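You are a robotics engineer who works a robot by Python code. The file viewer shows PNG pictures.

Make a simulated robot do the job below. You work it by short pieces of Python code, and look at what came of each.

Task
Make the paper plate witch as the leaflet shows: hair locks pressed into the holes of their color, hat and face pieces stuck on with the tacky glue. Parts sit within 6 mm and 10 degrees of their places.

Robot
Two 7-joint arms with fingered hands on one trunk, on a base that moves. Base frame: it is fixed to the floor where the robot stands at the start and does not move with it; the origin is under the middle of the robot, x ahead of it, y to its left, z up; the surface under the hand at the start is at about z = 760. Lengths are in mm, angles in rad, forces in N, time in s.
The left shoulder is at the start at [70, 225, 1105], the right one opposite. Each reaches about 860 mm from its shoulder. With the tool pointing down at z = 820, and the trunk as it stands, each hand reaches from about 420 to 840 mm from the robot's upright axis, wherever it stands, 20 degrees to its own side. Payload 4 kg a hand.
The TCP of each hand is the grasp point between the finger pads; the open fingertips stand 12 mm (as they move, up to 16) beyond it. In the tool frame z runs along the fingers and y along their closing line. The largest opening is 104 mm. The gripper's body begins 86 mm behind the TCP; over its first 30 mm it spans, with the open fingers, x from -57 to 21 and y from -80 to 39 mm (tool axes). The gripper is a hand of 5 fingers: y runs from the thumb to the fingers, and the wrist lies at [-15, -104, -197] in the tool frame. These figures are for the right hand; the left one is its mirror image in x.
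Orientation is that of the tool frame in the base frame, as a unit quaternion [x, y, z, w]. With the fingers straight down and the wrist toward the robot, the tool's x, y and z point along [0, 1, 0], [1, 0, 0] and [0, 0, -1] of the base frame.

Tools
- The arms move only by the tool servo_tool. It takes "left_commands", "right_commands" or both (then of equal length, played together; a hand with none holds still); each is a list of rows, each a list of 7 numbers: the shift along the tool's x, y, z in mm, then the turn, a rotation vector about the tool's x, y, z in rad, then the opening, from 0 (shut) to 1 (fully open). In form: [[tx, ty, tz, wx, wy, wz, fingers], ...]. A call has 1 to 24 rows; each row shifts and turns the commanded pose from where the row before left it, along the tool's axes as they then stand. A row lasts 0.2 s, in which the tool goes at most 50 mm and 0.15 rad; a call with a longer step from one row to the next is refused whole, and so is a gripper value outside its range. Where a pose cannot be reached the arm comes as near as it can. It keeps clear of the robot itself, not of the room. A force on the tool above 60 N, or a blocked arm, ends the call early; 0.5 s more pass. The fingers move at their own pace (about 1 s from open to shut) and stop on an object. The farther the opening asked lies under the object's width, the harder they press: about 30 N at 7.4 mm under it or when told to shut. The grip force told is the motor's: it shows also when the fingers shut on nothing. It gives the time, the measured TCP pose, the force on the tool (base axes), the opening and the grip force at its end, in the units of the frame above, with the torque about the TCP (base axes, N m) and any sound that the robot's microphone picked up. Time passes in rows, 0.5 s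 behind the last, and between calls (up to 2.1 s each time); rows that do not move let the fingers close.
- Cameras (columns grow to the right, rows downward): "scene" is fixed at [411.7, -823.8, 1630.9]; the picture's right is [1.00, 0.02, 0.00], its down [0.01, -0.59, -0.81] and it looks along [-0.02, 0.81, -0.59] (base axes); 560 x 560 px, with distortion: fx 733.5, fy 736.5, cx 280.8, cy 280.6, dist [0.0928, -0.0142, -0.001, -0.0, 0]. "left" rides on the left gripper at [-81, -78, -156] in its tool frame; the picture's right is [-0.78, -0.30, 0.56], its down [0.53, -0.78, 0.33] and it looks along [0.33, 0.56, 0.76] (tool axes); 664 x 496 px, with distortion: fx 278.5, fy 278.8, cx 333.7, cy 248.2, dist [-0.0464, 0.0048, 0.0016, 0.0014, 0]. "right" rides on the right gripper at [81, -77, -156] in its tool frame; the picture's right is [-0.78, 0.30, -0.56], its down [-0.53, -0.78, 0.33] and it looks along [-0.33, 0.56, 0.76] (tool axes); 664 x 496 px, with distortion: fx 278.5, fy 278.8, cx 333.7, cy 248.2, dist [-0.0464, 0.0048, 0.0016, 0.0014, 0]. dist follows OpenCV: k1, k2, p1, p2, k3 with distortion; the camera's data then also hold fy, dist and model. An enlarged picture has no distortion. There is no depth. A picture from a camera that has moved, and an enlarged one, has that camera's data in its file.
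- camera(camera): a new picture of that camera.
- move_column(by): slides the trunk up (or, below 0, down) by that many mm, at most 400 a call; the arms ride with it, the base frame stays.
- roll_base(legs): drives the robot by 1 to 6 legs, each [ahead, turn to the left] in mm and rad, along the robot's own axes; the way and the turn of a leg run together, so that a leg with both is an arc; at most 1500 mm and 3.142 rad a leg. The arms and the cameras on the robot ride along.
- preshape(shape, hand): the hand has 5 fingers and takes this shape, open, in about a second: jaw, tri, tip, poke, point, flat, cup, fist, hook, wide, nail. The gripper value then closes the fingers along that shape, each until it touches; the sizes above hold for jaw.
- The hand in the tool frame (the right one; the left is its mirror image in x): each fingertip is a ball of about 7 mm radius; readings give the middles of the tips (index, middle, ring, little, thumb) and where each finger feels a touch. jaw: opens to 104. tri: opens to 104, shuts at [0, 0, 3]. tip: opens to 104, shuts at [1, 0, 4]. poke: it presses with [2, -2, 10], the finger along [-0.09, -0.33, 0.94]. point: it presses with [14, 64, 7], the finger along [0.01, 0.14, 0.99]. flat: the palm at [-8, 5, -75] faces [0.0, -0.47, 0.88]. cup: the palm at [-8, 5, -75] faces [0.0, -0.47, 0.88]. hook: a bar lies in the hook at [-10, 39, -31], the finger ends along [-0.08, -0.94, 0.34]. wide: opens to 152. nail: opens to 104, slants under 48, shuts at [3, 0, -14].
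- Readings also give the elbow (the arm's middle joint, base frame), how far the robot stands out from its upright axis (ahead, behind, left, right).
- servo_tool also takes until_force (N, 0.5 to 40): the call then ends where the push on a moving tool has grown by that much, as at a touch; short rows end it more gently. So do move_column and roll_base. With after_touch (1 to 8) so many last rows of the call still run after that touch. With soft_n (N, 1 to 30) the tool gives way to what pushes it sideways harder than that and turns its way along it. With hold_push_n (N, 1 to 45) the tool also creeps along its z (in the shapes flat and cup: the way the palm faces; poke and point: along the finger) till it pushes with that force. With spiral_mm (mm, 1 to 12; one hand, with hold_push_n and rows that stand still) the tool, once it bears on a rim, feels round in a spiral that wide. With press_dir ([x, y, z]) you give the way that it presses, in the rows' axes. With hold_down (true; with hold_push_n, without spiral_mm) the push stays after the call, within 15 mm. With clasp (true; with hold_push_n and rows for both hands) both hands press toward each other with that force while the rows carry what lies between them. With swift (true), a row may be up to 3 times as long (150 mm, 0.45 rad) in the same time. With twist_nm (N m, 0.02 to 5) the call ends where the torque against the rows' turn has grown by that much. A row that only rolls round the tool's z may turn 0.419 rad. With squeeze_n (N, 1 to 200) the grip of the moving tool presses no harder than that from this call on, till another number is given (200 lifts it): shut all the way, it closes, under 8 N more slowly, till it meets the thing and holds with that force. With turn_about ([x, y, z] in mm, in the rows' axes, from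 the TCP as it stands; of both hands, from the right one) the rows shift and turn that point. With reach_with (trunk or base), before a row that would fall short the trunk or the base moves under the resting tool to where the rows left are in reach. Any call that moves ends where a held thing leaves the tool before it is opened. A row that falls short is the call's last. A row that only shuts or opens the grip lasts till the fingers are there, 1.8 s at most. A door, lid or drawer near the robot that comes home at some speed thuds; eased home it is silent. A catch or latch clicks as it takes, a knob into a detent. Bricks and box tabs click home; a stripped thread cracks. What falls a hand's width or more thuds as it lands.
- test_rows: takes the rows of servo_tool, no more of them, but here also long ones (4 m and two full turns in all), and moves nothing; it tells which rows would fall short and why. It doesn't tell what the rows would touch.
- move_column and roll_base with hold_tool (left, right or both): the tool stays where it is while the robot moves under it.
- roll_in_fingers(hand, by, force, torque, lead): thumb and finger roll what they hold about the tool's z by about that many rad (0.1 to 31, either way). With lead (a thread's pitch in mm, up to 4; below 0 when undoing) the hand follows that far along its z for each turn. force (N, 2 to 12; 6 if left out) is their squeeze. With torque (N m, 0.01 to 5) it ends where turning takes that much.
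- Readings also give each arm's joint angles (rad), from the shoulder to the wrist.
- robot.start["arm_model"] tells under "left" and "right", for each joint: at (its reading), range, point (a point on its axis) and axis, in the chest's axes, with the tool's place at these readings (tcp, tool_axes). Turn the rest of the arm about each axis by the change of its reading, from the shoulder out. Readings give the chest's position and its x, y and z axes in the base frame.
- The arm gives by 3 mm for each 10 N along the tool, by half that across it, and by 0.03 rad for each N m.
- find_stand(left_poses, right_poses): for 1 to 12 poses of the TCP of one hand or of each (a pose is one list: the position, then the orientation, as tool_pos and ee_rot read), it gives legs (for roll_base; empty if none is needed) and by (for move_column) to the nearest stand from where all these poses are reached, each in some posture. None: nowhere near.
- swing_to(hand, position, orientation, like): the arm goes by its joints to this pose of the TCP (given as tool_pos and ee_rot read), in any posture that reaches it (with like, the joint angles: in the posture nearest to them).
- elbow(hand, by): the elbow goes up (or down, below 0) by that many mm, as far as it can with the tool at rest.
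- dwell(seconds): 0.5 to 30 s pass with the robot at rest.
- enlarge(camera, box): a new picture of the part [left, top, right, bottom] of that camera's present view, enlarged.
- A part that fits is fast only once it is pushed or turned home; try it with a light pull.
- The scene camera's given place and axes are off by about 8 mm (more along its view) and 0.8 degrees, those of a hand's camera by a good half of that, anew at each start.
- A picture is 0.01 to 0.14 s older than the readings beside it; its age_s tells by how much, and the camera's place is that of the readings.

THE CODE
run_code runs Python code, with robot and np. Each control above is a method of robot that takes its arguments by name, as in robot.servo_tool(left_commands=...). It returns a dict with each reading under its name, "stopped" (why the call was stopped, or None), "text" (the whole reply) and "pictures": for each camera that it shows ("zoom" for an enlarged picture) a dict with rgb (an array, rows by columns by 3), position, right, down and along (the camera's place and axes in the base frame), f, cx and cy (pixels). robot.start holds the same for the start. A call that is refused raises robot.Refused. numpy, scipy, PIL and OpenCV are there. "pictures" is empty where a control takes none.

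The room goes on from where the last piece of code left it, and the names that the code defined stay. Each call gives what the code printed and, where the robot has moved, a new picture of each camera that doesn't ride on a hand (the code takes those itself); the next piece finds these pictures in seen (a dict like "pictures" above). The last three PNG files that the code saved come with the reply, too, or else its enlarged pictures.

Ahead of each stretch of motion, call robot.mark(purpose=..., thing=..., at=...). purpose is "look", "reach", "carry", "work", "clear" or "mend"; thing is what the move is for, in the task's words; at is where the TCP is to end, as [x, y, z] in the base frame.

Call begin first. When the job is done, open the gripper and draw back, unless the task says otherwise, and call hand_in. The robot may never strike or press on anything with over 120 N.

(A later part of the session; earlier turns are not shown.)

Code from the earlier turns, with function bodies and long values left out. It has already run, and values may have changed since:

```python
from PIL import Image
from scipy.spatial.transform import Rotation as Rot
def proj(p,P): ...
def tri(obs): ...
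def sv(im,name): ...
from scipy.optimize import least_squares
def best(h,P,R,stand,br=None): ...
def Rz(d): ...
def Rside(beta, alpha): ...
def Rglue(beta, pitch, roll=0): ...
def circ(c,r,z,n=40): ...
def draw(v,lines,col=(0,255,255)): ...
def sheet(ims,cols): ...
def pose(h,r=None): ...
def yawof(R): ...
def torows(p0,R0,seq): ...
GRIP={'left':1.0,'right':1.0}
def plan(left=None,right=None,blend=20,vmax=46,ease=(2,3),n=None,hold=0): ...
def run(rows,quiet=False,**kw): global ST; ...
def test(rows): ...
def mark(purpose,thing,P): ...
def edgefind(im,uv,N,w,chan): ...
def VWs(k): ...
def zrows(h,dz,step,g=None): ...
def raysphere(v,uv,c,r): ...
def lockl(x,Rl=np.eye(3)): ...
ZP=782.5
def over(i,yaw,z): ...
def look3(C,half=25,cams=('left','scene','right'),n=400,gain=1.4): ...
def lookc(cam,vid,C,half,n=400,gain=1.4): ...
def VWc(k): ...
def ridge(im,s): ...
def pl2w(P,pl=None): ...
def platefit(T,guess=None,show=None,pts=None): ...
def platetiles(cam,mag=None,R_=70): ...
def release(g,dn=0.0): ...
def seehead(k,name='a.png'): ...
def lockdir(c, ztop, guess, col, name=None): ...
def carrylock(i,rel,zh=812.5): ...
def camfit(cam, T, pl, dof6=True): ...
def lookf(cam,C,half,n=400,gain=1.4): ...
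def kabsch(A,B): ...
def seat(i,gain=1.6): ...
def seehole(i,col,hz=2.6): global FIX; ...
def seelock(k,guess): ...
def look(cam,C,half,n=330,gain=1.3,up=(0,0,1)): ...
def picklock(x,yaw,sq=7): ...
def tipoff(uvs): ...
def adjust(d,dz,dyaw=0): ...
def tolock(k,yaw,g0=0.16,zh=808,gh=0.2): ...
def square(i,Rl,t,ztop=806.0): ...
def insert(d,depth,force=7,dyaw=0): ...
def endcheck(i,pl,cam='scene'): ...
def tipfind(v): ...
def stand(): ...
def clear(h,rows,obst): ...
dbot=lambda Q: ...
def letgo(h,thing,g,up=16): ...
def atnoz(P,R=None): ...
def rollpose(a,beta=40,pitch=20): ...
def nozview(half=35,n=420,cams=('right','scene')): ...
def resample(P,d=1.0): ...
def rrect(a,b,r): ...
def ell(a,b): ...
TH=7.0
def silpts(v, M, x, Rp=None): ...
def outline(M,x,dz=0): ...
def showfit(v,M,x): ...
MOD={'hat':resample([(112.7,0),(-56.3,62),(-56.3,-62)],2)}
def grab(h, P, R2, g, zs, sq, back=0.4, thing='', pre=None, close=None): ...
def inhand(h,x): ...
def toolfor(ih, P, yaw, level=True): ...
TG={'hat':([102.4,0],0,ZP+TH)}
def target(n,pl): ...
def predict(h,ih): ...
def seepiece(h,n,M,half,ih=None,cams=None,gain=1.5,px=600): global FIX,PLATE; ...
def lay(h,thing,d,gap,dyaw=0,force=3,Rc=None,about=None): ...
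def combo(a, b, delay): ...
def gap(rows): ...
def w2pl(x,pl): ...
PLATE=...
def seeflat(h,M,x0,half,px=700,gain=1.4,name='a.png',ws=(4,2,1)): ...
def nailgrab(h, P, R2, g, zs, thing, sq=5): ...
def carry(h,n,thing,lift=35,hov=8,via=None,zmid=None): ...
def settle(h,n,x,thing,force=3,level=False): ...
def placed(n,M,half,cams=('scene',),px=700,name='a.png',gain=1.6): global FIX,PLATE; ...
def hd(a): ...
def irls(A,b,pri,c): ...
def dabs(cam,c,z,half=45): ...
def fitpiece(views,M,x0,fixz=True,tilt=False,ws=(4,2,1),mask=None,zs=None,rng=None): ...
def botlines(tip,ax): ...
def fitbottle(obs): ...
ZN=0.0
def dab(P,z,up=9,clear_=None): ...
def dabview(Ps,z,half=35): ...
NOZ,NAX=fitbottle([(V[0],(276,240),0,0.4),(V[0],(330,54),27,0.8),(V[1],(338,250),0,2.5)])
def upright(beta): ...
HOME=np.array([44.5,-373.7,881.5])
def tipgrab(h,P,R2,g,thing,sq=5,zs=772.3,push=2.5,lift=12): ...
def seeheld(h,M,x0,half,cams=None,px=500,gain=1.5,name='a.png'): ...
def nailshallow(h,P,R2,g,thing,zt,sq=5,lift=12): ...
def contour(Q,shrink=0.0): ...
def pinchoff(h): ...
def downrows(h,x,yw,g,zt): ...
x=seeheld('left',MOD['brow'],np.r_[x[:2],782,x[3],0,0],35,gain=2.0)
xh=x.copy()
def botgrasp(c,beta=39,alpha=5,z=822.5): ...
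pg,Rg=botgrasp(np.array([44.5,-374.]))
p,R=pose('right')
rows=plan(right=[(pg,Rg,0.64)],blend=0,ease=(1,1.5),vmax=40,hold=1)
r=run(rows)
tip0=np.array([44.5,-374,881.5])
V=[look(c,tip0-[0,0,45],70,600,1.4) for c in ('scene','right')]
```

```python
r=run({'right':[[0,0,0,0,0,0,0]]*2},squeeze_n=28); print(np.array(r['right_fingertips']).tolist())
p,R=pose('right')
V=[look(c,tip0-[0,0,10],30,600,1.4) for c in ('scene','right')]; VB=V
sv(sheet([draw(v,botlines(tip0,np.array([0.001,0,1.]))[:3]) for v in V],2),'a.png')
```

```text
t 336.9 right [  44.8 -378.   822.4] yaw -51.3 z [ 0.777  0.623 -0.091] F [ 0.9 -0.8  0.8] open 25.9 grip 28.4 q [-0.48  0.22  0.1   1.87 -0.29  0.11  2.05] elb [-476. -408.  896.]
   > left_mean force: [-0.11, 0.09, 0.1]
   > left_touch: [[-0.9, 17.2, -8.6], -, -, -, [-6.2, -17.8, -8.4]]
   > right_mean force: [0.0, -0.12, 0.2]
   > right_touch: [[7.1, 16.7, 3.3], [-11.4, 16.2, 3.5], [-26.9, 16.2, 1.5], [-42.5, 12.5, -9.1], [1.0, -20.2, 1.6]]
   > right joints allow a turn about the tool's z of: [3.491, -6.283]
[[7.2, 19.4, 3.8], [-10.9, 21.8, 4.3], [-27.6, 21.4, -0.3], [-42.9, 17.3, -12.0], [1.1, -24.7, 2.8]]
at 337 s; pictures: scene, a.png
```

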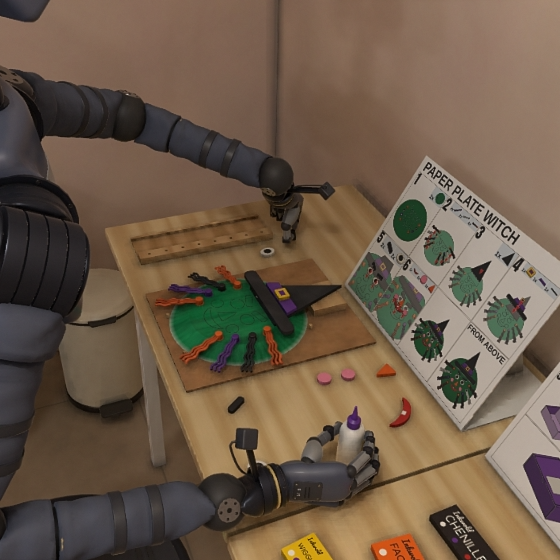

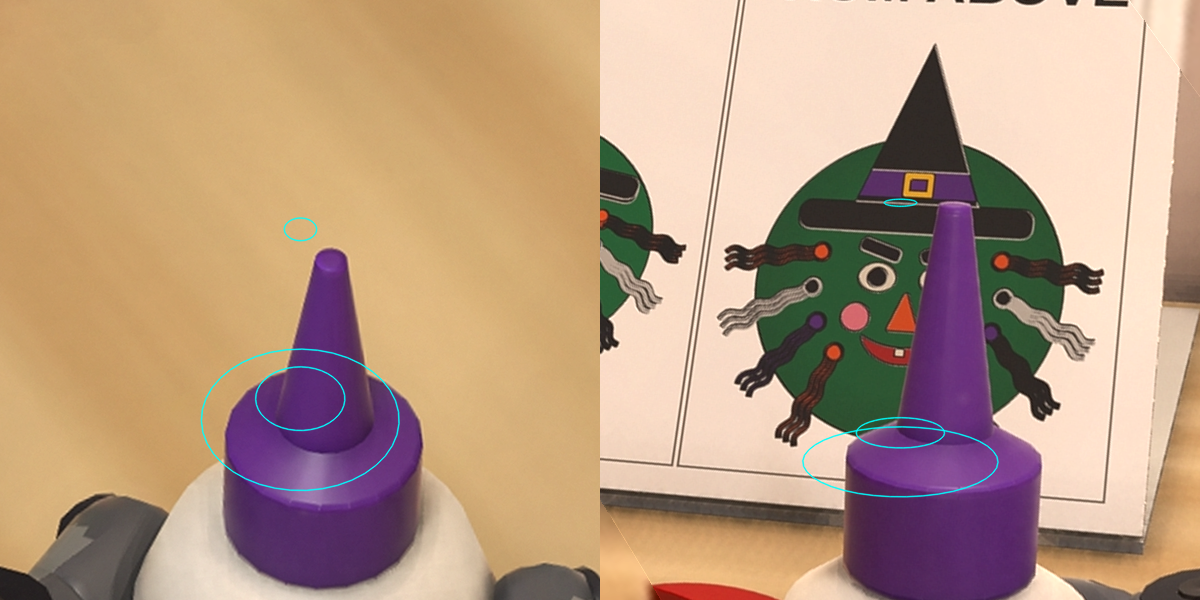

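```python
tipW,e=tri([(V[0],[330,258]),(V[1],[354,206])]); capW,e2=tri([(V[0],[324,438]),(V[1],[344,455])]); print(tipW,e,capW,e2)
p,R=pose('right'); print(R.T@(tipW-p),R.T@(capW-p))
NOZ,NAX=fitbottle([(V[0],[330,258],0,0.4),(V[1],[354,206],0,0.4),(V[0],[324,438],27,0.5),(V[1],[344,455],27,0.5)]); print(NOZ,NAX,'ZN',ZN)
BG=(p.copy(),R.copy())   # grasp pose at home
RG=Rglue(48,20,-10); print('axis world',RG@NAX,'cam above tip',(RG@(np.array([81,-77,-156])-NOZ)))
for pt in [(31,26),(31,-26),(7,26),(7,-26)]:
    P=np.r_[pl2w(pt,PLATE),ZP]; print(pt,best('right',atnoz(P),RG,stand()))
```

```text
[  44.89092927 -379.20754229  881.41347022] [np.float64(0.17431600823817434), np.float64(0.17431600823814003)] [  44.64790387 -378.48044304  855.40008029] [np.float64(0.12393840978182281), np.float64(0.12393840978174858)]
[58.70673577  0.90587029 -6.06645009] [32.82439172  0.23534526 -3.43227986]
[ 0.2  0.3  0.3 -1.  -0.7  0.2 -1.6  0.8  2.  -0.1  1.6]
[59.02590864  1.01422369 -6.38230012] [ 0.99056399  0.04936706 -0.12785101] ZN 0.0
axis world [-0.21390574 -0.42197368 -0.88101223] cam above tip [ -35.99762138 -160.5011313    43.56712075]
(31, 26) (np.float64(0.76), 1, 75, array([ 0.96,  0.36, -1.6 ,  1.62, -1.37,  0.26,  0.8 ]), array([ 328., -322., -182.]))
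(31, -26) (np.float64(0.82), 1, 55, array([ 0.63,  0.44, -1.16,  1.7 , -1.57,  0.6 ,  0.73]), array([ 256., -350., -243.]))
(7, 26) (np.float64(0.78), 0, 70, array([ 0.88,  0.38, -1.55,  1.7 ,  1.49, -0.29, -2.12]), array([ 312., -328., -200.]))
(7, -26) (np.float64(0.74), 1, 40, array([ 0.41,  0.38, -0.93,  1.78, -1.77,  0.77,  0.76]), array([ 206., -331., -282.]))
at 337 s; pictures: none, as the robot has not moved
```

```python
NOZ=np.array([58.8,0.9,-6.1]); NAX=np.array([0.994,0.03,-0.105]); NAX/=np.linalg.norm(NAX)
RG=Rglue(48,20,-8)
def lows(rows):
    p,R=pose('right'); pts=np.array([NOZ,NOZ-NAX*121,[81,-77,-156],[0,-60,-30],[10,55,-40],[-55,40,-40],[-15,-104,-197]]); rad=np.array([0,19,22,10,10,5,42]); out=[]
    for r in rows:
        p=p+R@r[:3]; R=R@Rot.from_rotvec(r[3:6]).as_matrix(); Q=p+pts@R.T; out.append(np.r_[p,Q[:,2]-rad,Q[2,:2]])
    print(np.round(out).astype(int))
def invertrows(P,hov=12):
    p,R=pose('right'); e=atnoz(np.r_[P,ZP+hov])
    return plan(right=[(p+[0,0,35],R,0),(np.array([48,-300,895.]),rollpose(55,42,16),0),(np.array([48,-170,905.]),rollpose(125,45,20),0),(e+[0,-12,28],RG,0),(e,RG,0)],blend=22,hold=1)
Pd=[pl2w(q,PLATE) for q in [(30.7,-26),(30.7,26),(7,26),(7,-26)]]
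rows=invertrows(Pd[0]); print(len(rows['right'])); lows(rows['right']); test(rows)
```

```text
29
[[  45 -378  840  899  759  913  833  844  784  801 -119 -411]
 [  45 -371  861  920  780  929  849  869  809  816 -122 -400]
 [  46 -361  866  924  786  926  847  882  821  813 -126 -385]
 [  46 -350  871  927  793  922  846  895  834  810 -130 -371]
 [  46 -339  876  929  801  918  844  906  848  809 -133 -358]
 [  47 -329  881  930  810  913  844  918  862  809 -136 -347]
 [  47 -318  886  931  820  909  844  929  877  811 -139 -336]
 [  48 -308  891  930  830  904  845  938  892  814 -140 -327]
 [  48 -296  895  928  840  896  845  946  905  816 -141 -319]
 [  48 -282  896  923  848  885  843  949  915  813 -141 -312]
 [  48 -268  897  917  856  873  841  952  924  812 -140 -306]
 [  48 -254  899  911  865  863  841  954  934  814 -137 -301]
 [  48 -239  900  905  873  854  841  954  942  817 -133 -298]
 [  48 -225  901  899  882  847  843  954  951  822 -128 -294]
 [  48 -211  902  892  891  841  846  953  958  829 -122 -292]
 [  48 -197  903  886  899  837  849  951  964  837 -114 -289]
 [  48 -183  904  881  908  834  854  949  970  848 -106 -287]
 [  48 -168  904  875  915  832  859  945  974  858  -97 -283]
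 [  48 -149  901  866  918  827  860  936  973  864  -87 -276]
 [  47 -130  898  857  920  823  862  927  970  871  -75 -268]
 [  47 -111  894  849  921  821  864  917  966  879  -64 -259]
 [  47  -91  890  842  921  821  867  906  962  887  -52 -249]
 [  46  -72  887  836  920  823  871  896  956  897  -40 -238]
 [  46  -53  883  831  919  827  875  885  949  906  -28 -226]
 [  46  -33  880  826  916  833  878  875  941  916  -17 -213]
 [  45  -16  876  823  913  838  882  866  933  924   -8 -200]
 [  45   -2  859  806  895  825  867  846  914  912   -4 -187]
 [  45    3  847  794  884  813  855  834  902  900   -4 -182]
 [  45    3  847  794  884  813  855  834  902  900   -4 -182]]
test: every row is in reach
right fingertips at the last pose, as now bent (base frame): [[361.0, 288.0, 837.0], [360.0, 295.0, 853.0], [358.0, 297.0, 869.0], [358.0, 291.0, 888.0], [404.0, 277.0, 848.0]]
at 337 s; pictures: scene
```

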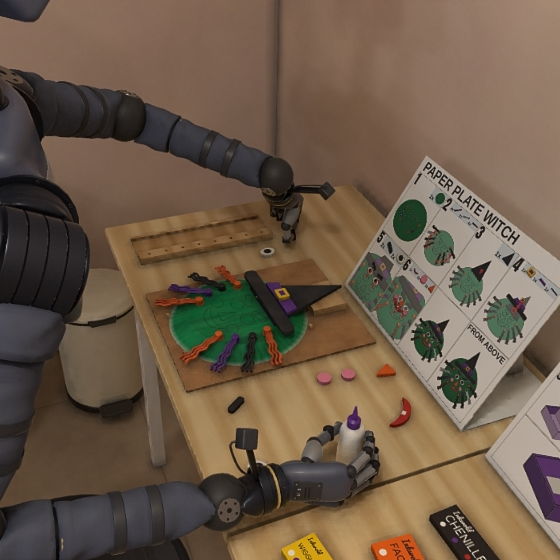

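```python
mark('carry','tacky glue',atnoz(np.r_[Pd[0],ZP+12])); r=run(rows)
V=dabview(Pd[:1],ZP,40)
print(PLATE)
```

```text
t 343.4 right [ 43.9   3.2 847.4] yaw 141.1 z [ 0.625  0.703 -0.339] F [-0.8 -1.1 -1. ] open 24.9 grip 27.9 q [ 0.35  0.26 -0.74  1.72 -1.79  0.94  0.7 ] elb [-222. -403.  892.]
   > left_touch: [[-0.5, 16.7, -7.4], -, -, -, [-6.8, -17.7, -8.1]]
   > right_touch: [[4.8, 16.2, 2.2], [-11.1, 15.6, 3.1], [-27.5, 16.9, 0.8], -, [-0.4, -19.8, 1.1]]
   > right joints allow a turn about the tool's z of: [1.745, -2.967]
[2.23532296 4.04191915 1.23985579]
at 343 s; pictures: scene, a.png
```

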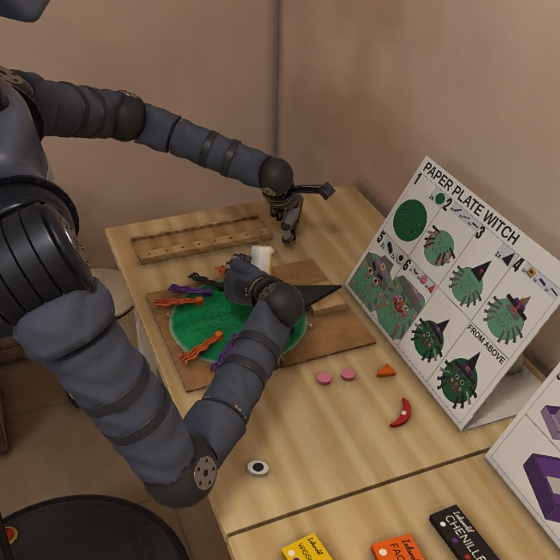

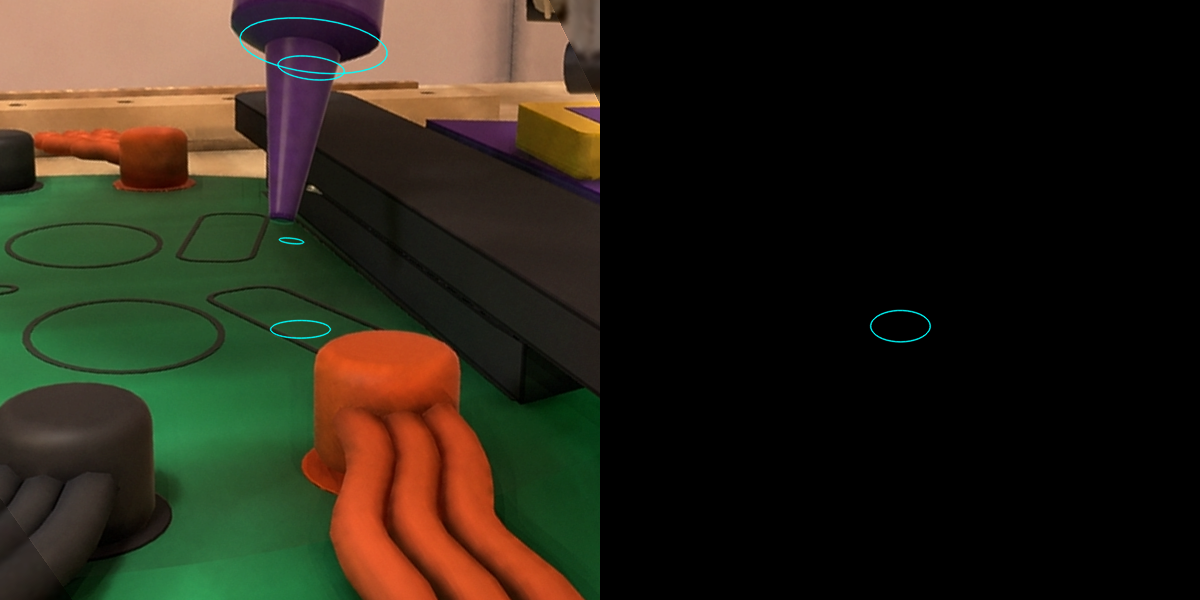

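```python
p,R=pose('right'); t=p+R@NOZ
Vn=[look('right',t-R@NAX*22,32,800,1.6),look('scene',t-R@NAX*100,45,800,1.4)]
sv(sheet([draw(v,botlines(t,R@NAX)) for v in Vn],2),'a.png')
```

```text
at 343 s; pictures: a.png
```

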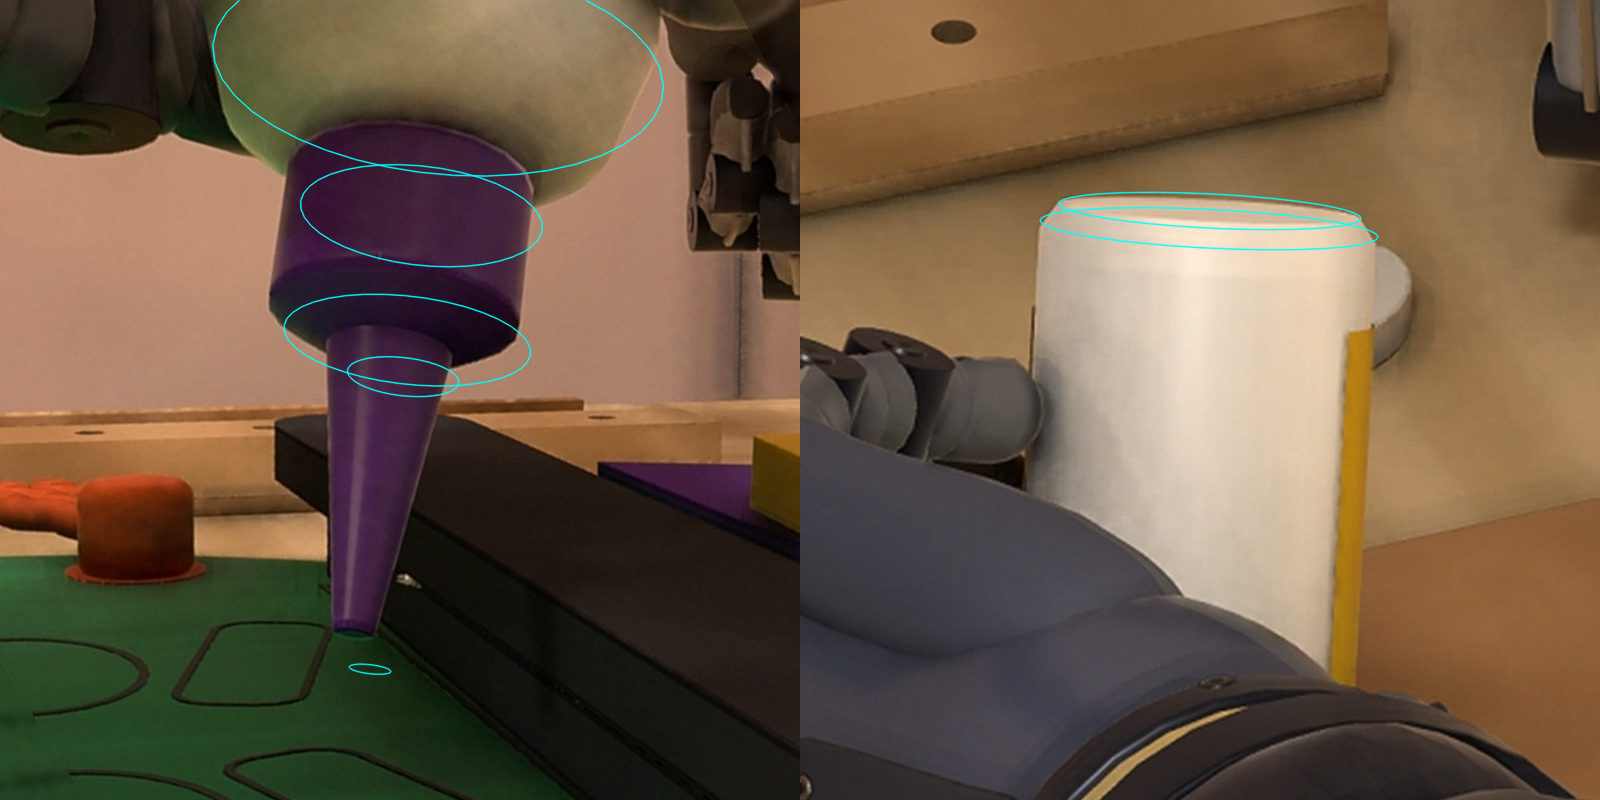

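```python
def fitbottle2(obs,y0=-1.2,z0=0.3):
    p,R=pose('right')
    def res(z):
        ax=np.array([1,z[3],z[4]]); ax/=np.linalg.norm(ax); r=[]
        for v,uv,d,sg in obs:
            X=p+R@(z[:3]-ax*d); r+=list((proj(v,X)-uv)/(v['f']/np.linalg.norm(X-v['position']))/sg)
        c=z[:3]-ax*z[0]/ax[0]; r+=[(c[1]-y0)/0.8,(c[2]-z0)/1.5,(ax[1]-0.03)/0.02]; return r
    o=least_squares(res,np.r_[NOZ,0,-0.1]); z=o.x; ax=np.array([1,z[3],z[4]]); print(np.round(o.fun,1)); return z[:3],ax/np.linalg.norm(ax)
n2,a2=fitbottle2([(Vn[0],[354,630],0,0.3),(Vn[0],[394,312],27,0.4),(Vn[1],[407,211],121.5,1.2)]); print(n2,a2,p+R@n2)
sv(sheet([draw(v,botlines(p+R@n2,R@a2)) for v in Vn],2),'a.png')
PLR=camfit('right',platetiles('right'),PLATE) if False else None
```

```text
[-0.4  0.5  0.6 -0.3  0.5 -1.3  0.4 -0.7 -1. ]
[ 56.86653841  -0.38075105 -11.63979131] [ 0.982075    0.00909355 -0.18827109] [ 30.16221802 -24.72943468 798.42363243]
at 343 s; pictures: a.png
```

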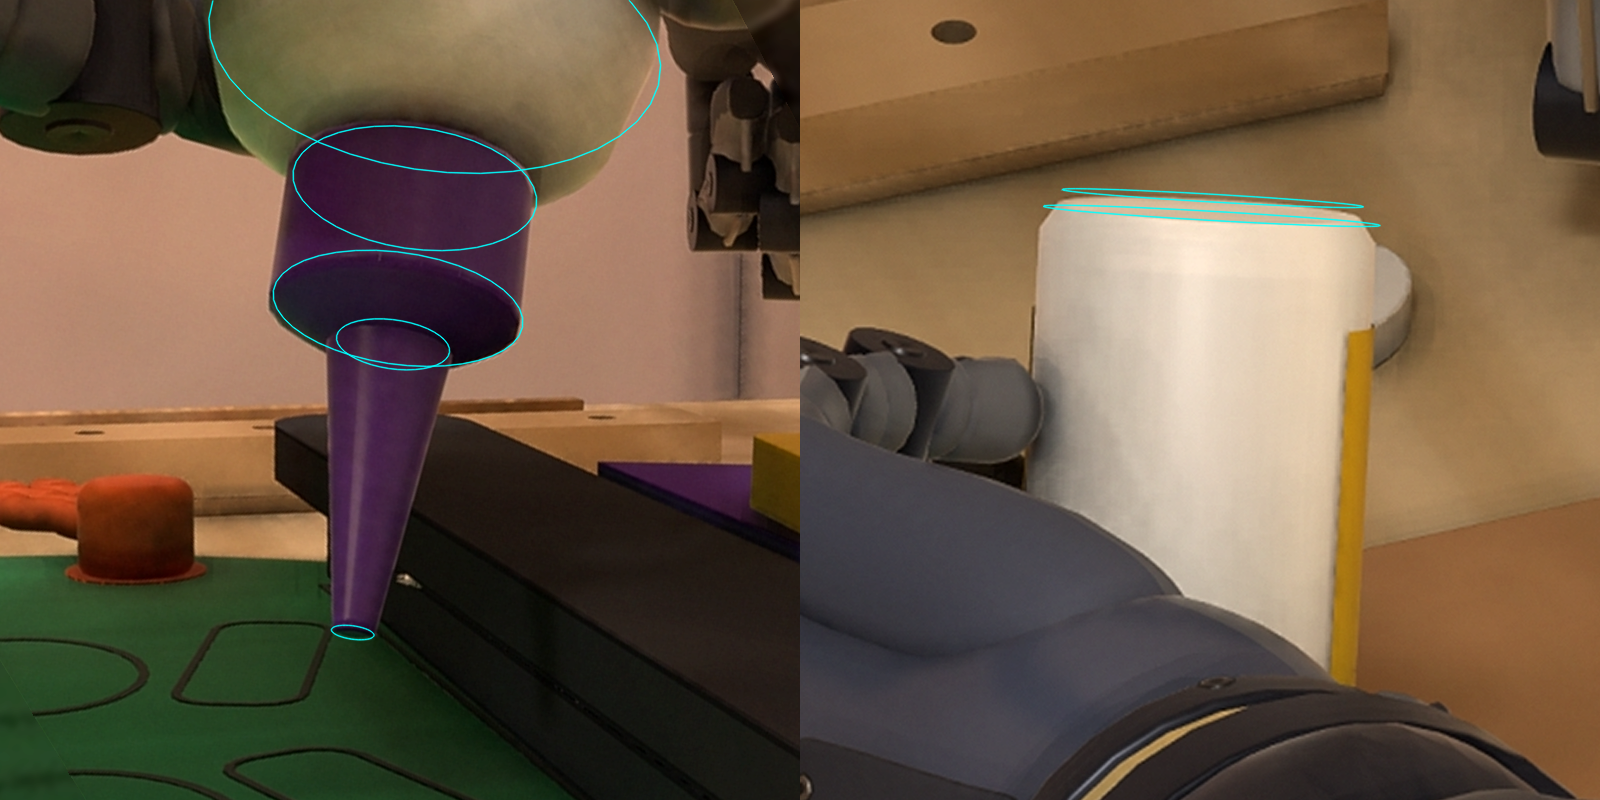

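```python
NOZ=np.array([56.7,0.2,-10.0]); NAX=np.array([0.987,0.02,-0.16]); NAX/=np.linalg.norm(NAX)
ZN=0.6; DT={}
def dab2(P,z,name,up=9,slow=2.2,step=0.7,R=None):
    R2=RG if R is None else R
    p,R=pose('right'); t=p+R@NOZ; T=np.r_[P,z+ZN]; mark('work','tacky glue',atnoz(T,R2))
    if np.linalg.norm(t[:2]-P)>6:
        r=run(plan(right=[(atnoz(np.r_[P,max(t[2],z+up)],R2),R2,0),(atnoz(T+[0,0,5.5],R2),R2,0)],blend=4,vmax=30,ease=(1,1.5)),quiet=True); p,R=pose('right')
    h=(p+R@NOZ)[2]-T[2]; hs=[k for k in (9.5,6,3.8) if k<h-1]+list(np.arange(slow,-4,-step))
    rows=torows(p,R,[(atnoz(T+[0,0,k],R2),R2,0) for k in hs]); d=R2.T@np.array([0,0,1.]); rows+=[[*map(float,d*up),0,0,0,0]]
    r=run({'right':rows},quiet=True,until_force=1.2,after_touch=1); p,R=pose('right'); DT[name]=r['time']
    print('dab',name,np.round(P,1),'t',r['time'],'tip now',(p+R@NOZ).round(1),[l for l in r['text'].split('\n') if 'a touch' in l or 'heard' in l],np.round(hs,1)); return r
r=dab2(Pd[0],ZP,'browR')
V=dabview(Pd[:1],ZP,30)
```

```text
dab browR [ 33.5 -21.3] t 346.3 tip now [ 33.6 -20.  791.2] ['a touch in row 8; it went on from row 13'] [ 9.5  6.   3.8  2.2  1.5  0.8  0.1 -0.6 -1.3 -2.  -2.7 -3.4]
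at 346 s; pictures: scene, a.png
```

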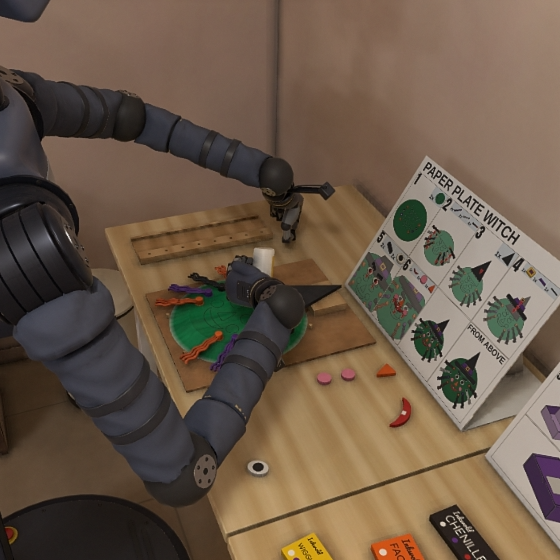

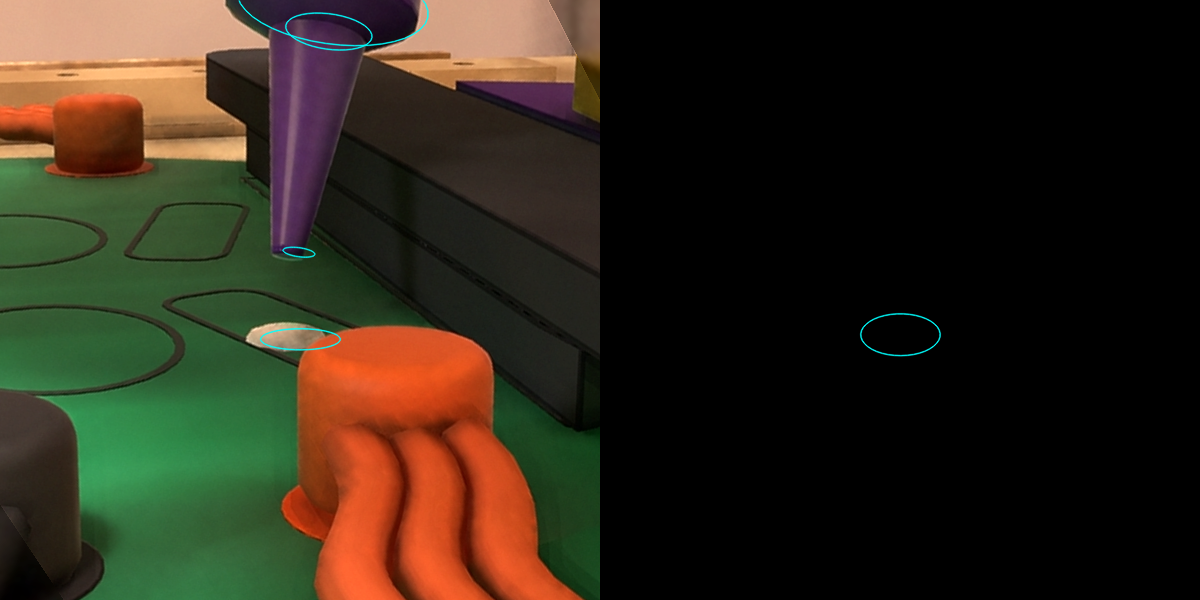

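```python
cor=np.array([2.1,-0.3]); ZN=0.2; ims=[]
for P,nm in zip(Pd[1:],['browL','eyeL','eyeR']):
    r=dab2(P+cor,ZP,nm,slow=1.8); V=dabview([P],ZP,30); ims.append(np.array(Image.open('a.png'))[:,:600])
sv(np.hstack(ims),'a.png'); print([l for l in r['text'].split('\n') if 'touch' in l])
```

```text
dab browL [34.5 30.4] t 349.6 tip now [ 33.5  31.5 791.6] ['a touch in row 6; it went on from row 11'] [ 3.8  1.8  1.1  0.4 -0.3 -1.  -1.7 -2.4 -3.1 -3.8]
Traceback (most recent call last):
  File "code160", line 3, in <module>
    r=dab2(P+cor,ZP,nm,slow=1.8); V=dabview([P],ZP,30); ims.append(np.array(Image.open('a.png'))[:,:600])
                                    ~~~~~~~^^^^^^^^^^^
  File "code128", line 14, in dabview
    C=np.r_[np.mean(Ps,0),z+4]; p,R=pose('right'); V=[look(c,C,half,600,1.4) for c in ('right','left')]
                                                      ~~~~^^^^^^^^^^^^^^^^^^
  File "code62", line 3, in look
    p=camW(robot.camera(camera=cam)['pictures'][cam],cam); C=np.array(C,float)
  File "code18", line 6, in camW
    q=cor(p,cam); q['position']=b2w(q['position'])
TypeError: 'numpy.ndarray' object is not callable
at 350 s; pictures: scene
```

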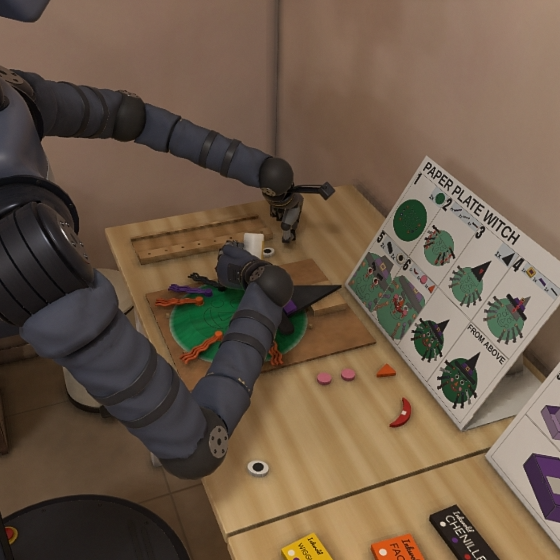

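```python
import linecache,re
dcor=cor.copy()
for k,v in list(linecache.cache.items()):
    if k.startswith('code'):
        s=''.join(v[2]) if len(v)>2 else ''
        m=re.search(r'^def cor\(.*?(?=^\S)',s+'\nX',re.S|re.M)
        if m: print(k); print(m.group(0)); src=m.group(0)
```

```text
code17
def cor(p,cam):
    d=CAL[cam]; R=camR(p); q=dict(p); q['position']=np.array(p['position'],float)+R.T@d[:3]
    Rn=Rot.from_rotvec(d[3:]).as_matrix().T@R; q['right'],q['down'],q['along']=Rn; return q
at 350 s; pictures: none, as the robot has not moved
```

```python
exec(src,globals())
def dabview(Ps,z,half=35):
    C=np.r_[np.mean(Ps,0),z+4]; p,R=pose('right'); v=look('right',C,half,600,1.4)
    im=draw(v,[circ(P,4,z) for P in Ps]+botlines(p+R@NOZ,R@NAX)[:3]); sv(im,'a.png'); return im
im=dabview(Pd[1:3],ZP,35)
```

```text
at 350 s; pictures: a.png
```

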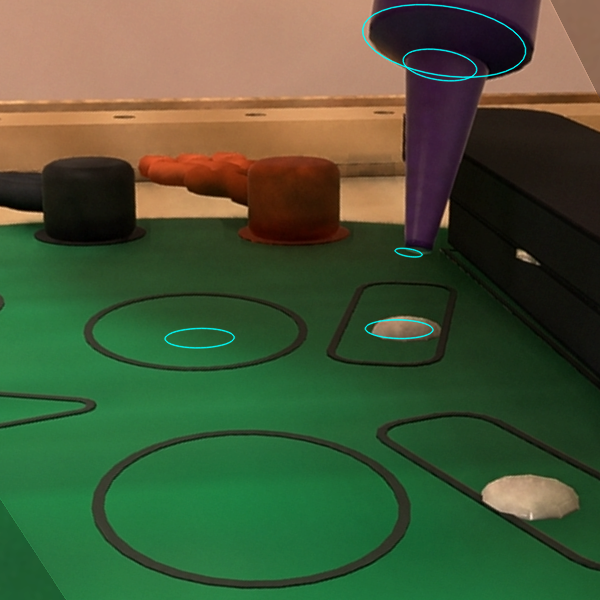

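```python
ims=[]
for P,nm in zip(Pd[2:],['eyeL','eyeR']):
    r=dab2(P+[0.3,0],ZP,nm,slow=1.8); ims.append(dabview([P],ZP,35))
sv(np.hstack(ims),'a.png'); print([l for l in r['text'].split('\n') if 'touch' in l])
```

```text
dab eyeL [ 9.  30.2] t 352.5 tip now [  9.2  28.1 792.7] ['a touch in row 5; it went on from row 11'] [ 3.8  1.8  1.1  0.4 -0.3 -1.  -1.7 -2.4 -3.1 -3.8]
dab eyeR [ 10.1 -21.8] t 355.5 tip now [ 11.5 -21.2 792.2] ['a touch in row 5; it went on from row 11'] [ 3.8  1.8  1.1  0.4 -0.3 -1.  -1.7 -2.4 -3.1 -3.8]
['left_touch: [[-0.1, 17.0, -7.6], -, -, -, [-5.6, -18.0, -8.7]]', 'right_touch: [[5.3, 16.7, 2.4], [-11.3, 16.2, 3.3], [-27.5, 15.0, 1.5], -, [1.0, -20.5, 2.2]]', 'a touch in row 5; it went on from row 11']
at 355 s; pictures: scene, a.png
```

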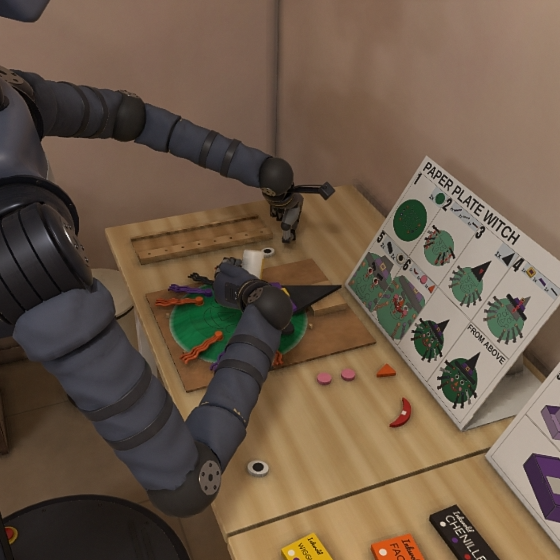

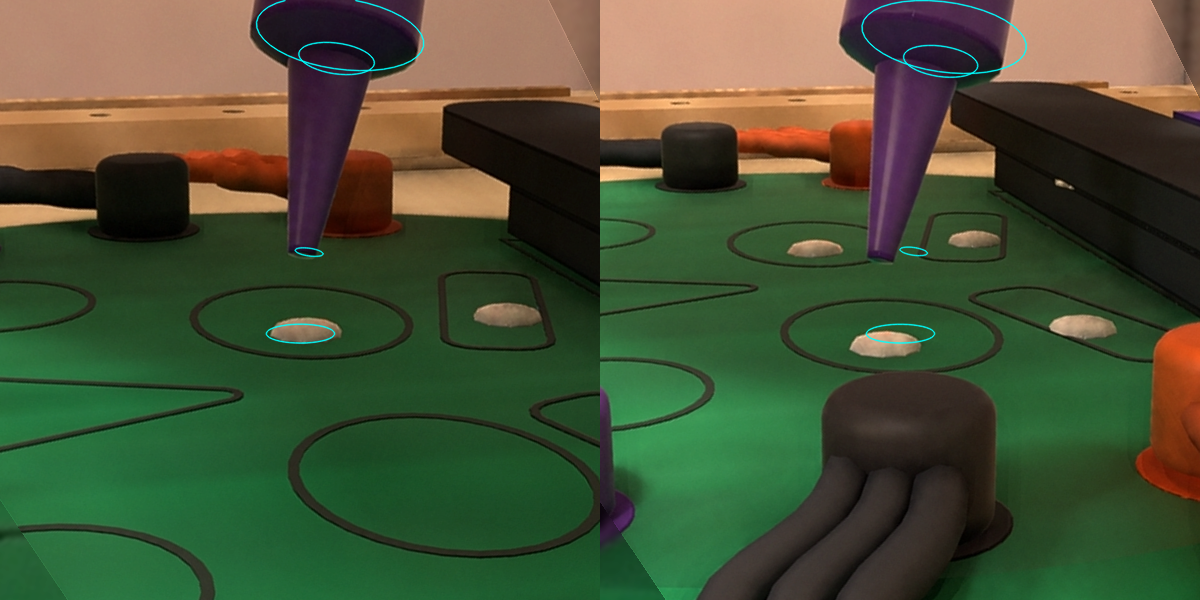

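```python
TG['browL']=([30.7,26],72,ZP+TH); TG['browR']=([30.7,-26],-72,ZP+TH)
def homerows(hov=14,beta=39):
    p,R=pose('right'); Ru=upright(beta); e=HOME+[0,0,hov]-Ru@NOZ
    return [(p+[0,-8,30],R,0),(np.array([48,-170,905.]),rollpose(125,45,20),0),(np.array([48,-300,895.]),rollpose(55,42,16),0),(e+[0,0,20],Ru,0),(e,Ru,0)]
def carrywps(h,n,ih,zm=826,hov=8,via=None,turn=None):
    P,yw=target(n,PLATE); pt,Rt=toolfor(ih,P+[0,0,hov],yw,False); p,R=pose(h)
    turn=(yawof(Rt)-yawof(R)+180)%360-180 if turn is None else turn
    return [(np.r_[p[:2],zm-12],R,0),(np.r_[pt[:2],zm],Rt,0,turn),(pt,Rt,0)],pt
xh=seeheld('left',MOD['brow'],xh,35,cams=['left'],gain=2.0); IHL=inhand('left',xh)
NOZ=np.array([56.5,2.0,-13.0]); NAX=np.array([0.975,0.04,-0.21]); NAX/=np.linalg.norm(NAX)
wl,pt=carrywps('left','browR',IHL); print(pt,yawof(wl[-1][1]))
rows=plan(left=wl,right=homerows(),blend=20,hold=1); print(len(rows['left']),gap(rows)); lows(rows['right']); test(rows)
```

```text
held [207.7 228.7 778.2  70.3   1.1   2.5] 0.84 in tool [-2.5  1.3 -6.5]
[ 35.89060337 -19.83329669 791.04679156] -86.70848618855204
28 [172. 187. 197. 189. 187. 192. 191. 189. 194. 204. 217. 234. 254. 275.
 298. 322. 325. 316. 306. 295. 284. 275. 267. 260. 256. 262. 261. 261.]
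[[  25    0  859  810  893  825  867  846  914  912  -23 -185]
 [  27  -17  874  826  909  833  877  866  933  918  -29 -200]
 [  30  -37  878  830  913  827  874  877  942  908  -38 -215]
 [  32  -58  883  835  915  823  870  888  950  899  -47 -228]
 [  35  -78  887  842  917  820  867  899  957  890  -57 -240]
 [  38  -99  891  849  918  820  864  910  963  881  -67 -252]
 [  41 -119  895  857  917  821  862  921  967  873  -76 -262]
 [  44 -139  899  866  916  824  860  931  971  866  -85 -271]
 [  47 -160  903  876  914  830  859  941  973  861  -94 -280]
 [  48 -177  904  883  909  834  856  947  972  852 -103 -286]
 [  48 -191  903  888  901  835  851  950  967  841 -111 -288]
 [  48 -206  902  894  892  839  847  953  961  832 -119 -291]
 [  48 -220  901  900  884  844  844  954  953  824 -126 -293]
 [  48 -234  900  906  875  852  842  955  945  818 -132 -296]
 [  48 -249  899  912  866  860  841  954  937  815 -136 -300]
 [  48 -263  898  918  857  870  841  953  928  813 -139 -305]
 [  48 -277  897  923  849  881  842  950  918  813 -141 -310]
 [  48 -292  896  928  841  893  844  947  908  815 -141 -317]
 [  48 -304  893  931  831  903  845  941  896  816 -140 -324]
 [  47 -315  887  931  820  910  845  932  881  816 -138 -331]
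 [  47 -326  882  930  810  917  845  921  867  817 -136 -339]
 [  47 -337  876  928  801  924  845  910  853  820 -132 -349]
 [  46 -347  871  926  792  931  847  898  839  824 -127 -361]
 [  46 -358  865  922  785  937  848  886  826  829 -121 -374]
 [  46 -367  861  919  779  942  850  875  816  834 -115 -386]
 [  45 -373  850  908  768  937  844  861  802  831 -111 -395]
 [  45 -373  837  896  756  924  831  848  789  818 -111 -395]
 [  45 -373  837  896  756  924  831  848  789  818 -111 -395]]
test: every row is in reach
left fingertips at the last pose, as now bent (base frame): [[388.0, 239.0, 805.0], [386.0, 266.0, 848.0], [400.0, 275.0, 855.0], [410.0, 281.0, 860.0], [367.0, 280.0, 806.0]]
right fingertips at the last pose, as now bent (base frame): [[547.0, -69.0, 845.0], [546.0, -72.0, 829.0], [543.0, -79.0, 814.0], [534.0, -91.0, 802.0], [508.0, -50.0, 841.0]]
at 355 s; pictures: scene, a.png
```

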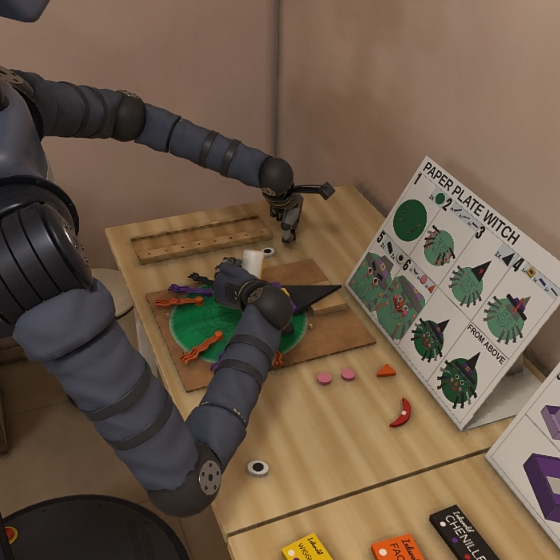

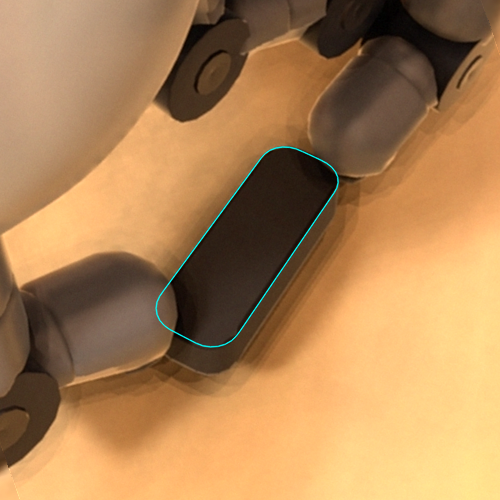

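```python
IHL=(np.array([-3.3,0.6,-8.0]),IHL[1]); wl,pt=carrywps('left','browR',IHL)
rows=plan(left=wl,right=homerows(),blend=20,hold=1); mark('carry','brow (left hand); tacky glue back to its place (right hand)',pt)
r=run(rows); IH=IHL
x,V=seepiece('left','browR',MOD['brow'],40,gain=1.8)
```

```text
t 361.7 left [ 35.8 -18.8 788.5] yaw -87.0 z [-0.003 -0.006 -1.   ] F [-0.7 -0.4  0. ] open 29.1 grip 3.4 q [ 1.22  0.76 -1.74  1.74  1.67 -0.67 -0.72] elb [-110.  333. 1099.]
t 361.7 right [  45.2 -374.5  840.3] yaw -51.1 z [ 0.767  0.606 -0.212] F [-0.9 -0.5 -0.5] open 24.5 grip 27.7 q [-0.51  0.27  0.08  2.01 -0.07 -0.09  1.75] elb [-486. -421.  902.]
   > left_touch: [[-0.3, 17.1, -7.1], -, -, -, [-5.3, -17.9, -8.1]]
   > right_touch: [[6.0, 16.2, 1.1], [-10.9, 15.6, 3.0], [-27.0, 16.0, 1.1], -, [-1.2, -20.3, 3.0]]
   > left joints allow a turn about the tool's z of: [2.793, -0.175]
   > right joints allow a turn about the tool's z of: [2.618, -5.411]
plate [2.12 3.79 1.23] 0.69
left plate seen at offset [ 1.04  0.54 -0.08 -1.54] vis 0.74
pred [ 32.6 -19.5 796.5 -71.    0.9   2. ] fit [ 33.6 -19.3 797.4 -72.1   0.9   3.5] 0.64 target [ 33.4 -21.5 789.5] -70.8
at 362 s; pictures: scene, a.png
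```

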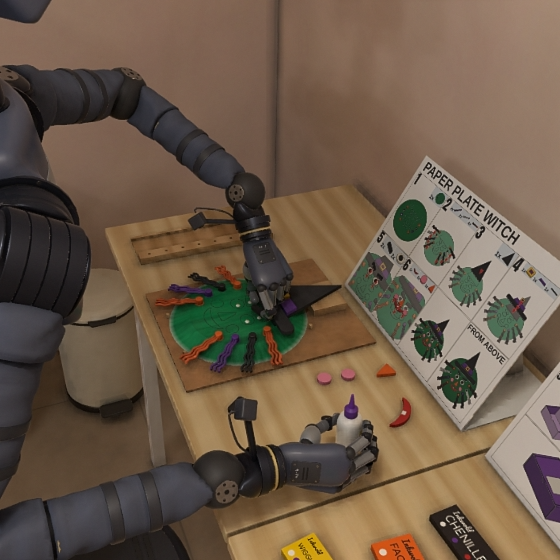

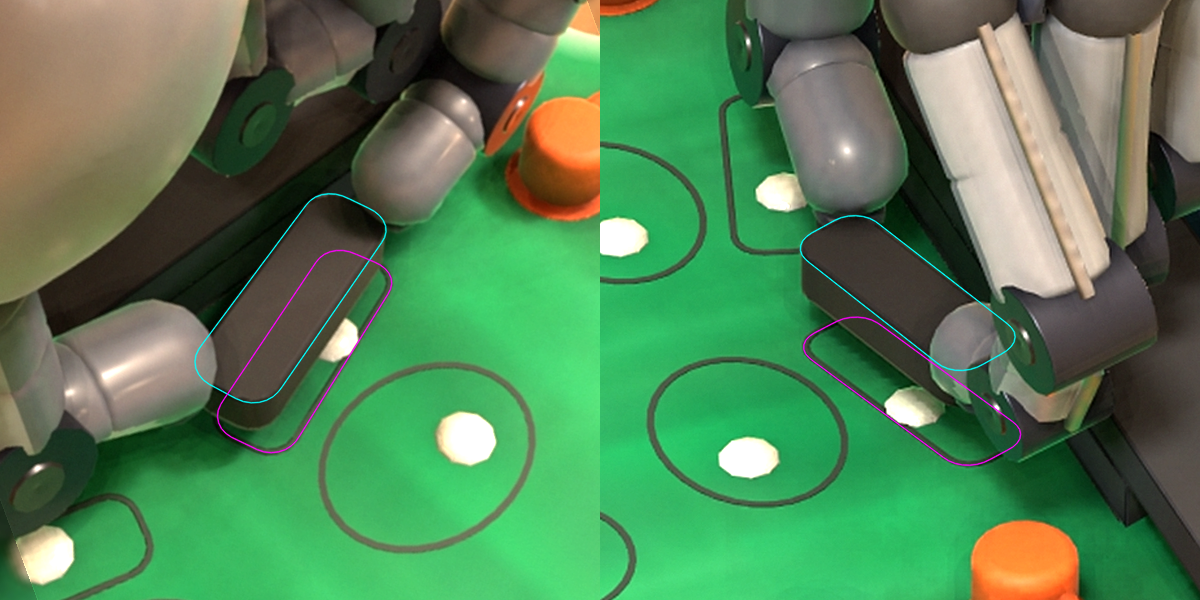

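```python
r=settle('left','browR',x,'brow',force=2.0)
x,V=seepiece('left','browR',MOD['brow'],40,gain=1.8)
```

```text
STOPPED stopped in row 8 (left hand): the force on the tool changed by as much as was asked; the commanded pose now lies on the row's line, as far along as the tool got
t 363.9 left [ 36.  -20.4 781.1] yaw -85.3 z [-0.005 -0.003 -1.   ] F [-0.3  0.4  0.1] open 28.7 grip 3.2 q [ 1.2   0.76 -1.74  1.74  1.64 -0.65 -0.68] elb [-110.  330. 1095.]
   > left_touch: [[-0.9, 17.5, -7.9], -, -, -, [-6.4, -19.1, -7.8]]
   > right_touch: [[5.3, 16.0, 1.6], [-11.3, 16.2, 3.4], [-26.3, 16.1, 0.4], -, [-0.4, -20.8, 2.1]]
   > left joints allow a turn about the tool's z of: [2.793, -0.175]
   > stopped in row 8 (left hand): the force on the tool changed by as much as was asked; the commanded pose now lies on the row's line, as far along as the tool got
[[-2.3, 20.3, -13.6], [-2.0, -22.8, -15.2]]
plate [1.49 3.85 1.28] 0.65
left plate seen at offset [0.08 0.08 0.04 0.17] vis 0.73
pred [ 32.8 -21.2 789.1 -69.3   1.1   2. ] fit [ 31.3 -21.7 789.8 -66.    1.1   2.9] 0.72 target [ 32.8 -21.5 789.5] -70.7
at 364 s; pictures: scene, a.png
```

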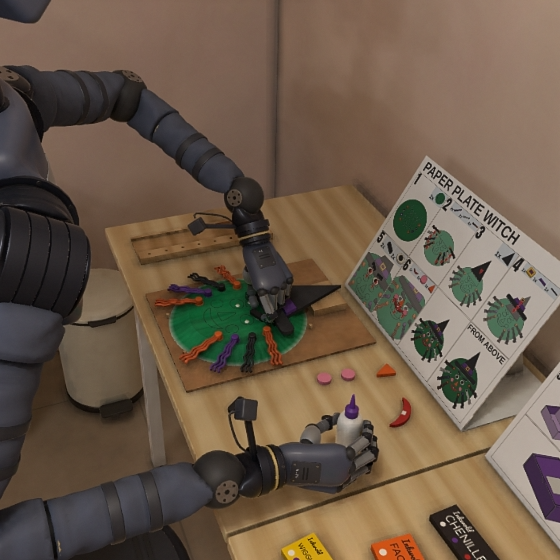

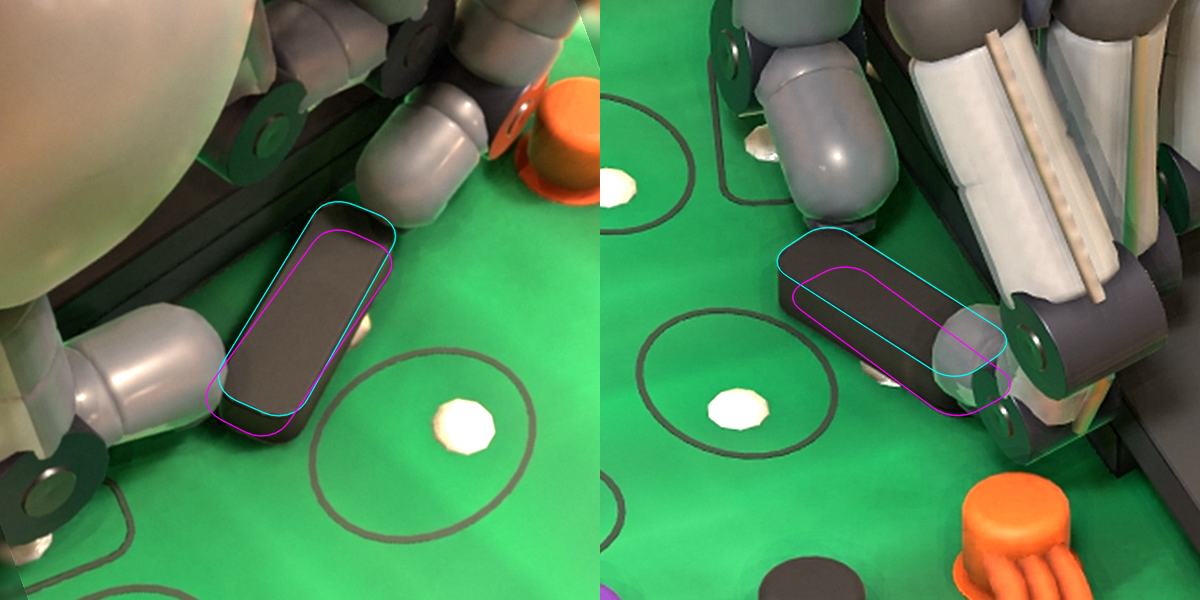

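```python
def nudge(h,n,x,thing,dz=0.2):
    P,yw=target(n,PLATE); dy=(yw-x[3]+180)%360-180; p,R=pose(h); Rc=Rz(dy); p2=x[:3]+Rc@(p-x[:3])+np.r_[P[:2]-x[:2],dz]; mark('carry',thing,p2)
    return run({h:torows(p,R,[((p+p2)/2,Rz(dy/2)@R,0),(p2,Rc@R,0)])})
r=nudge('left','browR',x,'brow')
x,V=seepiece('left','browR',MOD['brow'],40,ih=inhand('left',np.r_[32.8,-21.5,789.8,-70.7,0,0]),gain=1.8)
```

```text
STOPPED stopped in row 2 (left hand): the held thing left the tool; the commanded pose is now the measured one
t 365.2 left [ 36.5 -21.4 781.4] yaw -90.1 z [-0.005 -0.005 -1.   ] F [ 0.  -0.4  0.9] open 20.6 grip 3.1 q [ 1.2   0.74 -1.72  1.7   1.72 -0.7  -0.82] elb [-109.  327. 1091.]
   > left_touch: [[-4.7, 11.0, -7.6], -, -, -, -]
   > right_touch: [[6.0, 16.3, 3.1], [-11.2, 16.6, 3.1], [-27.0, 16.4, 1.3], -, [-0.2, -19.9, 1.4]]
   > left joints allow a turn about the tool's z of: [2.618, -3.142]
   > stopped in row 2 (left hand): the held thing left the tool; the commanded pose is now the measured one
plate [1.76 4.51 1.66] 0.65
left plate seen at offset [-1.41  0.26 -0.18  1.23] vis 0.72
pred [ 32.8 -21.5 789.8 -70.7   0.    0. ] fit [ 30.2 -18.8 789.3 -58.8  -0.3   0.2] 0.5 target [ 33.2 -20.6 789.5] -70.3
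at 366 s; pictures: scene, a.png
```

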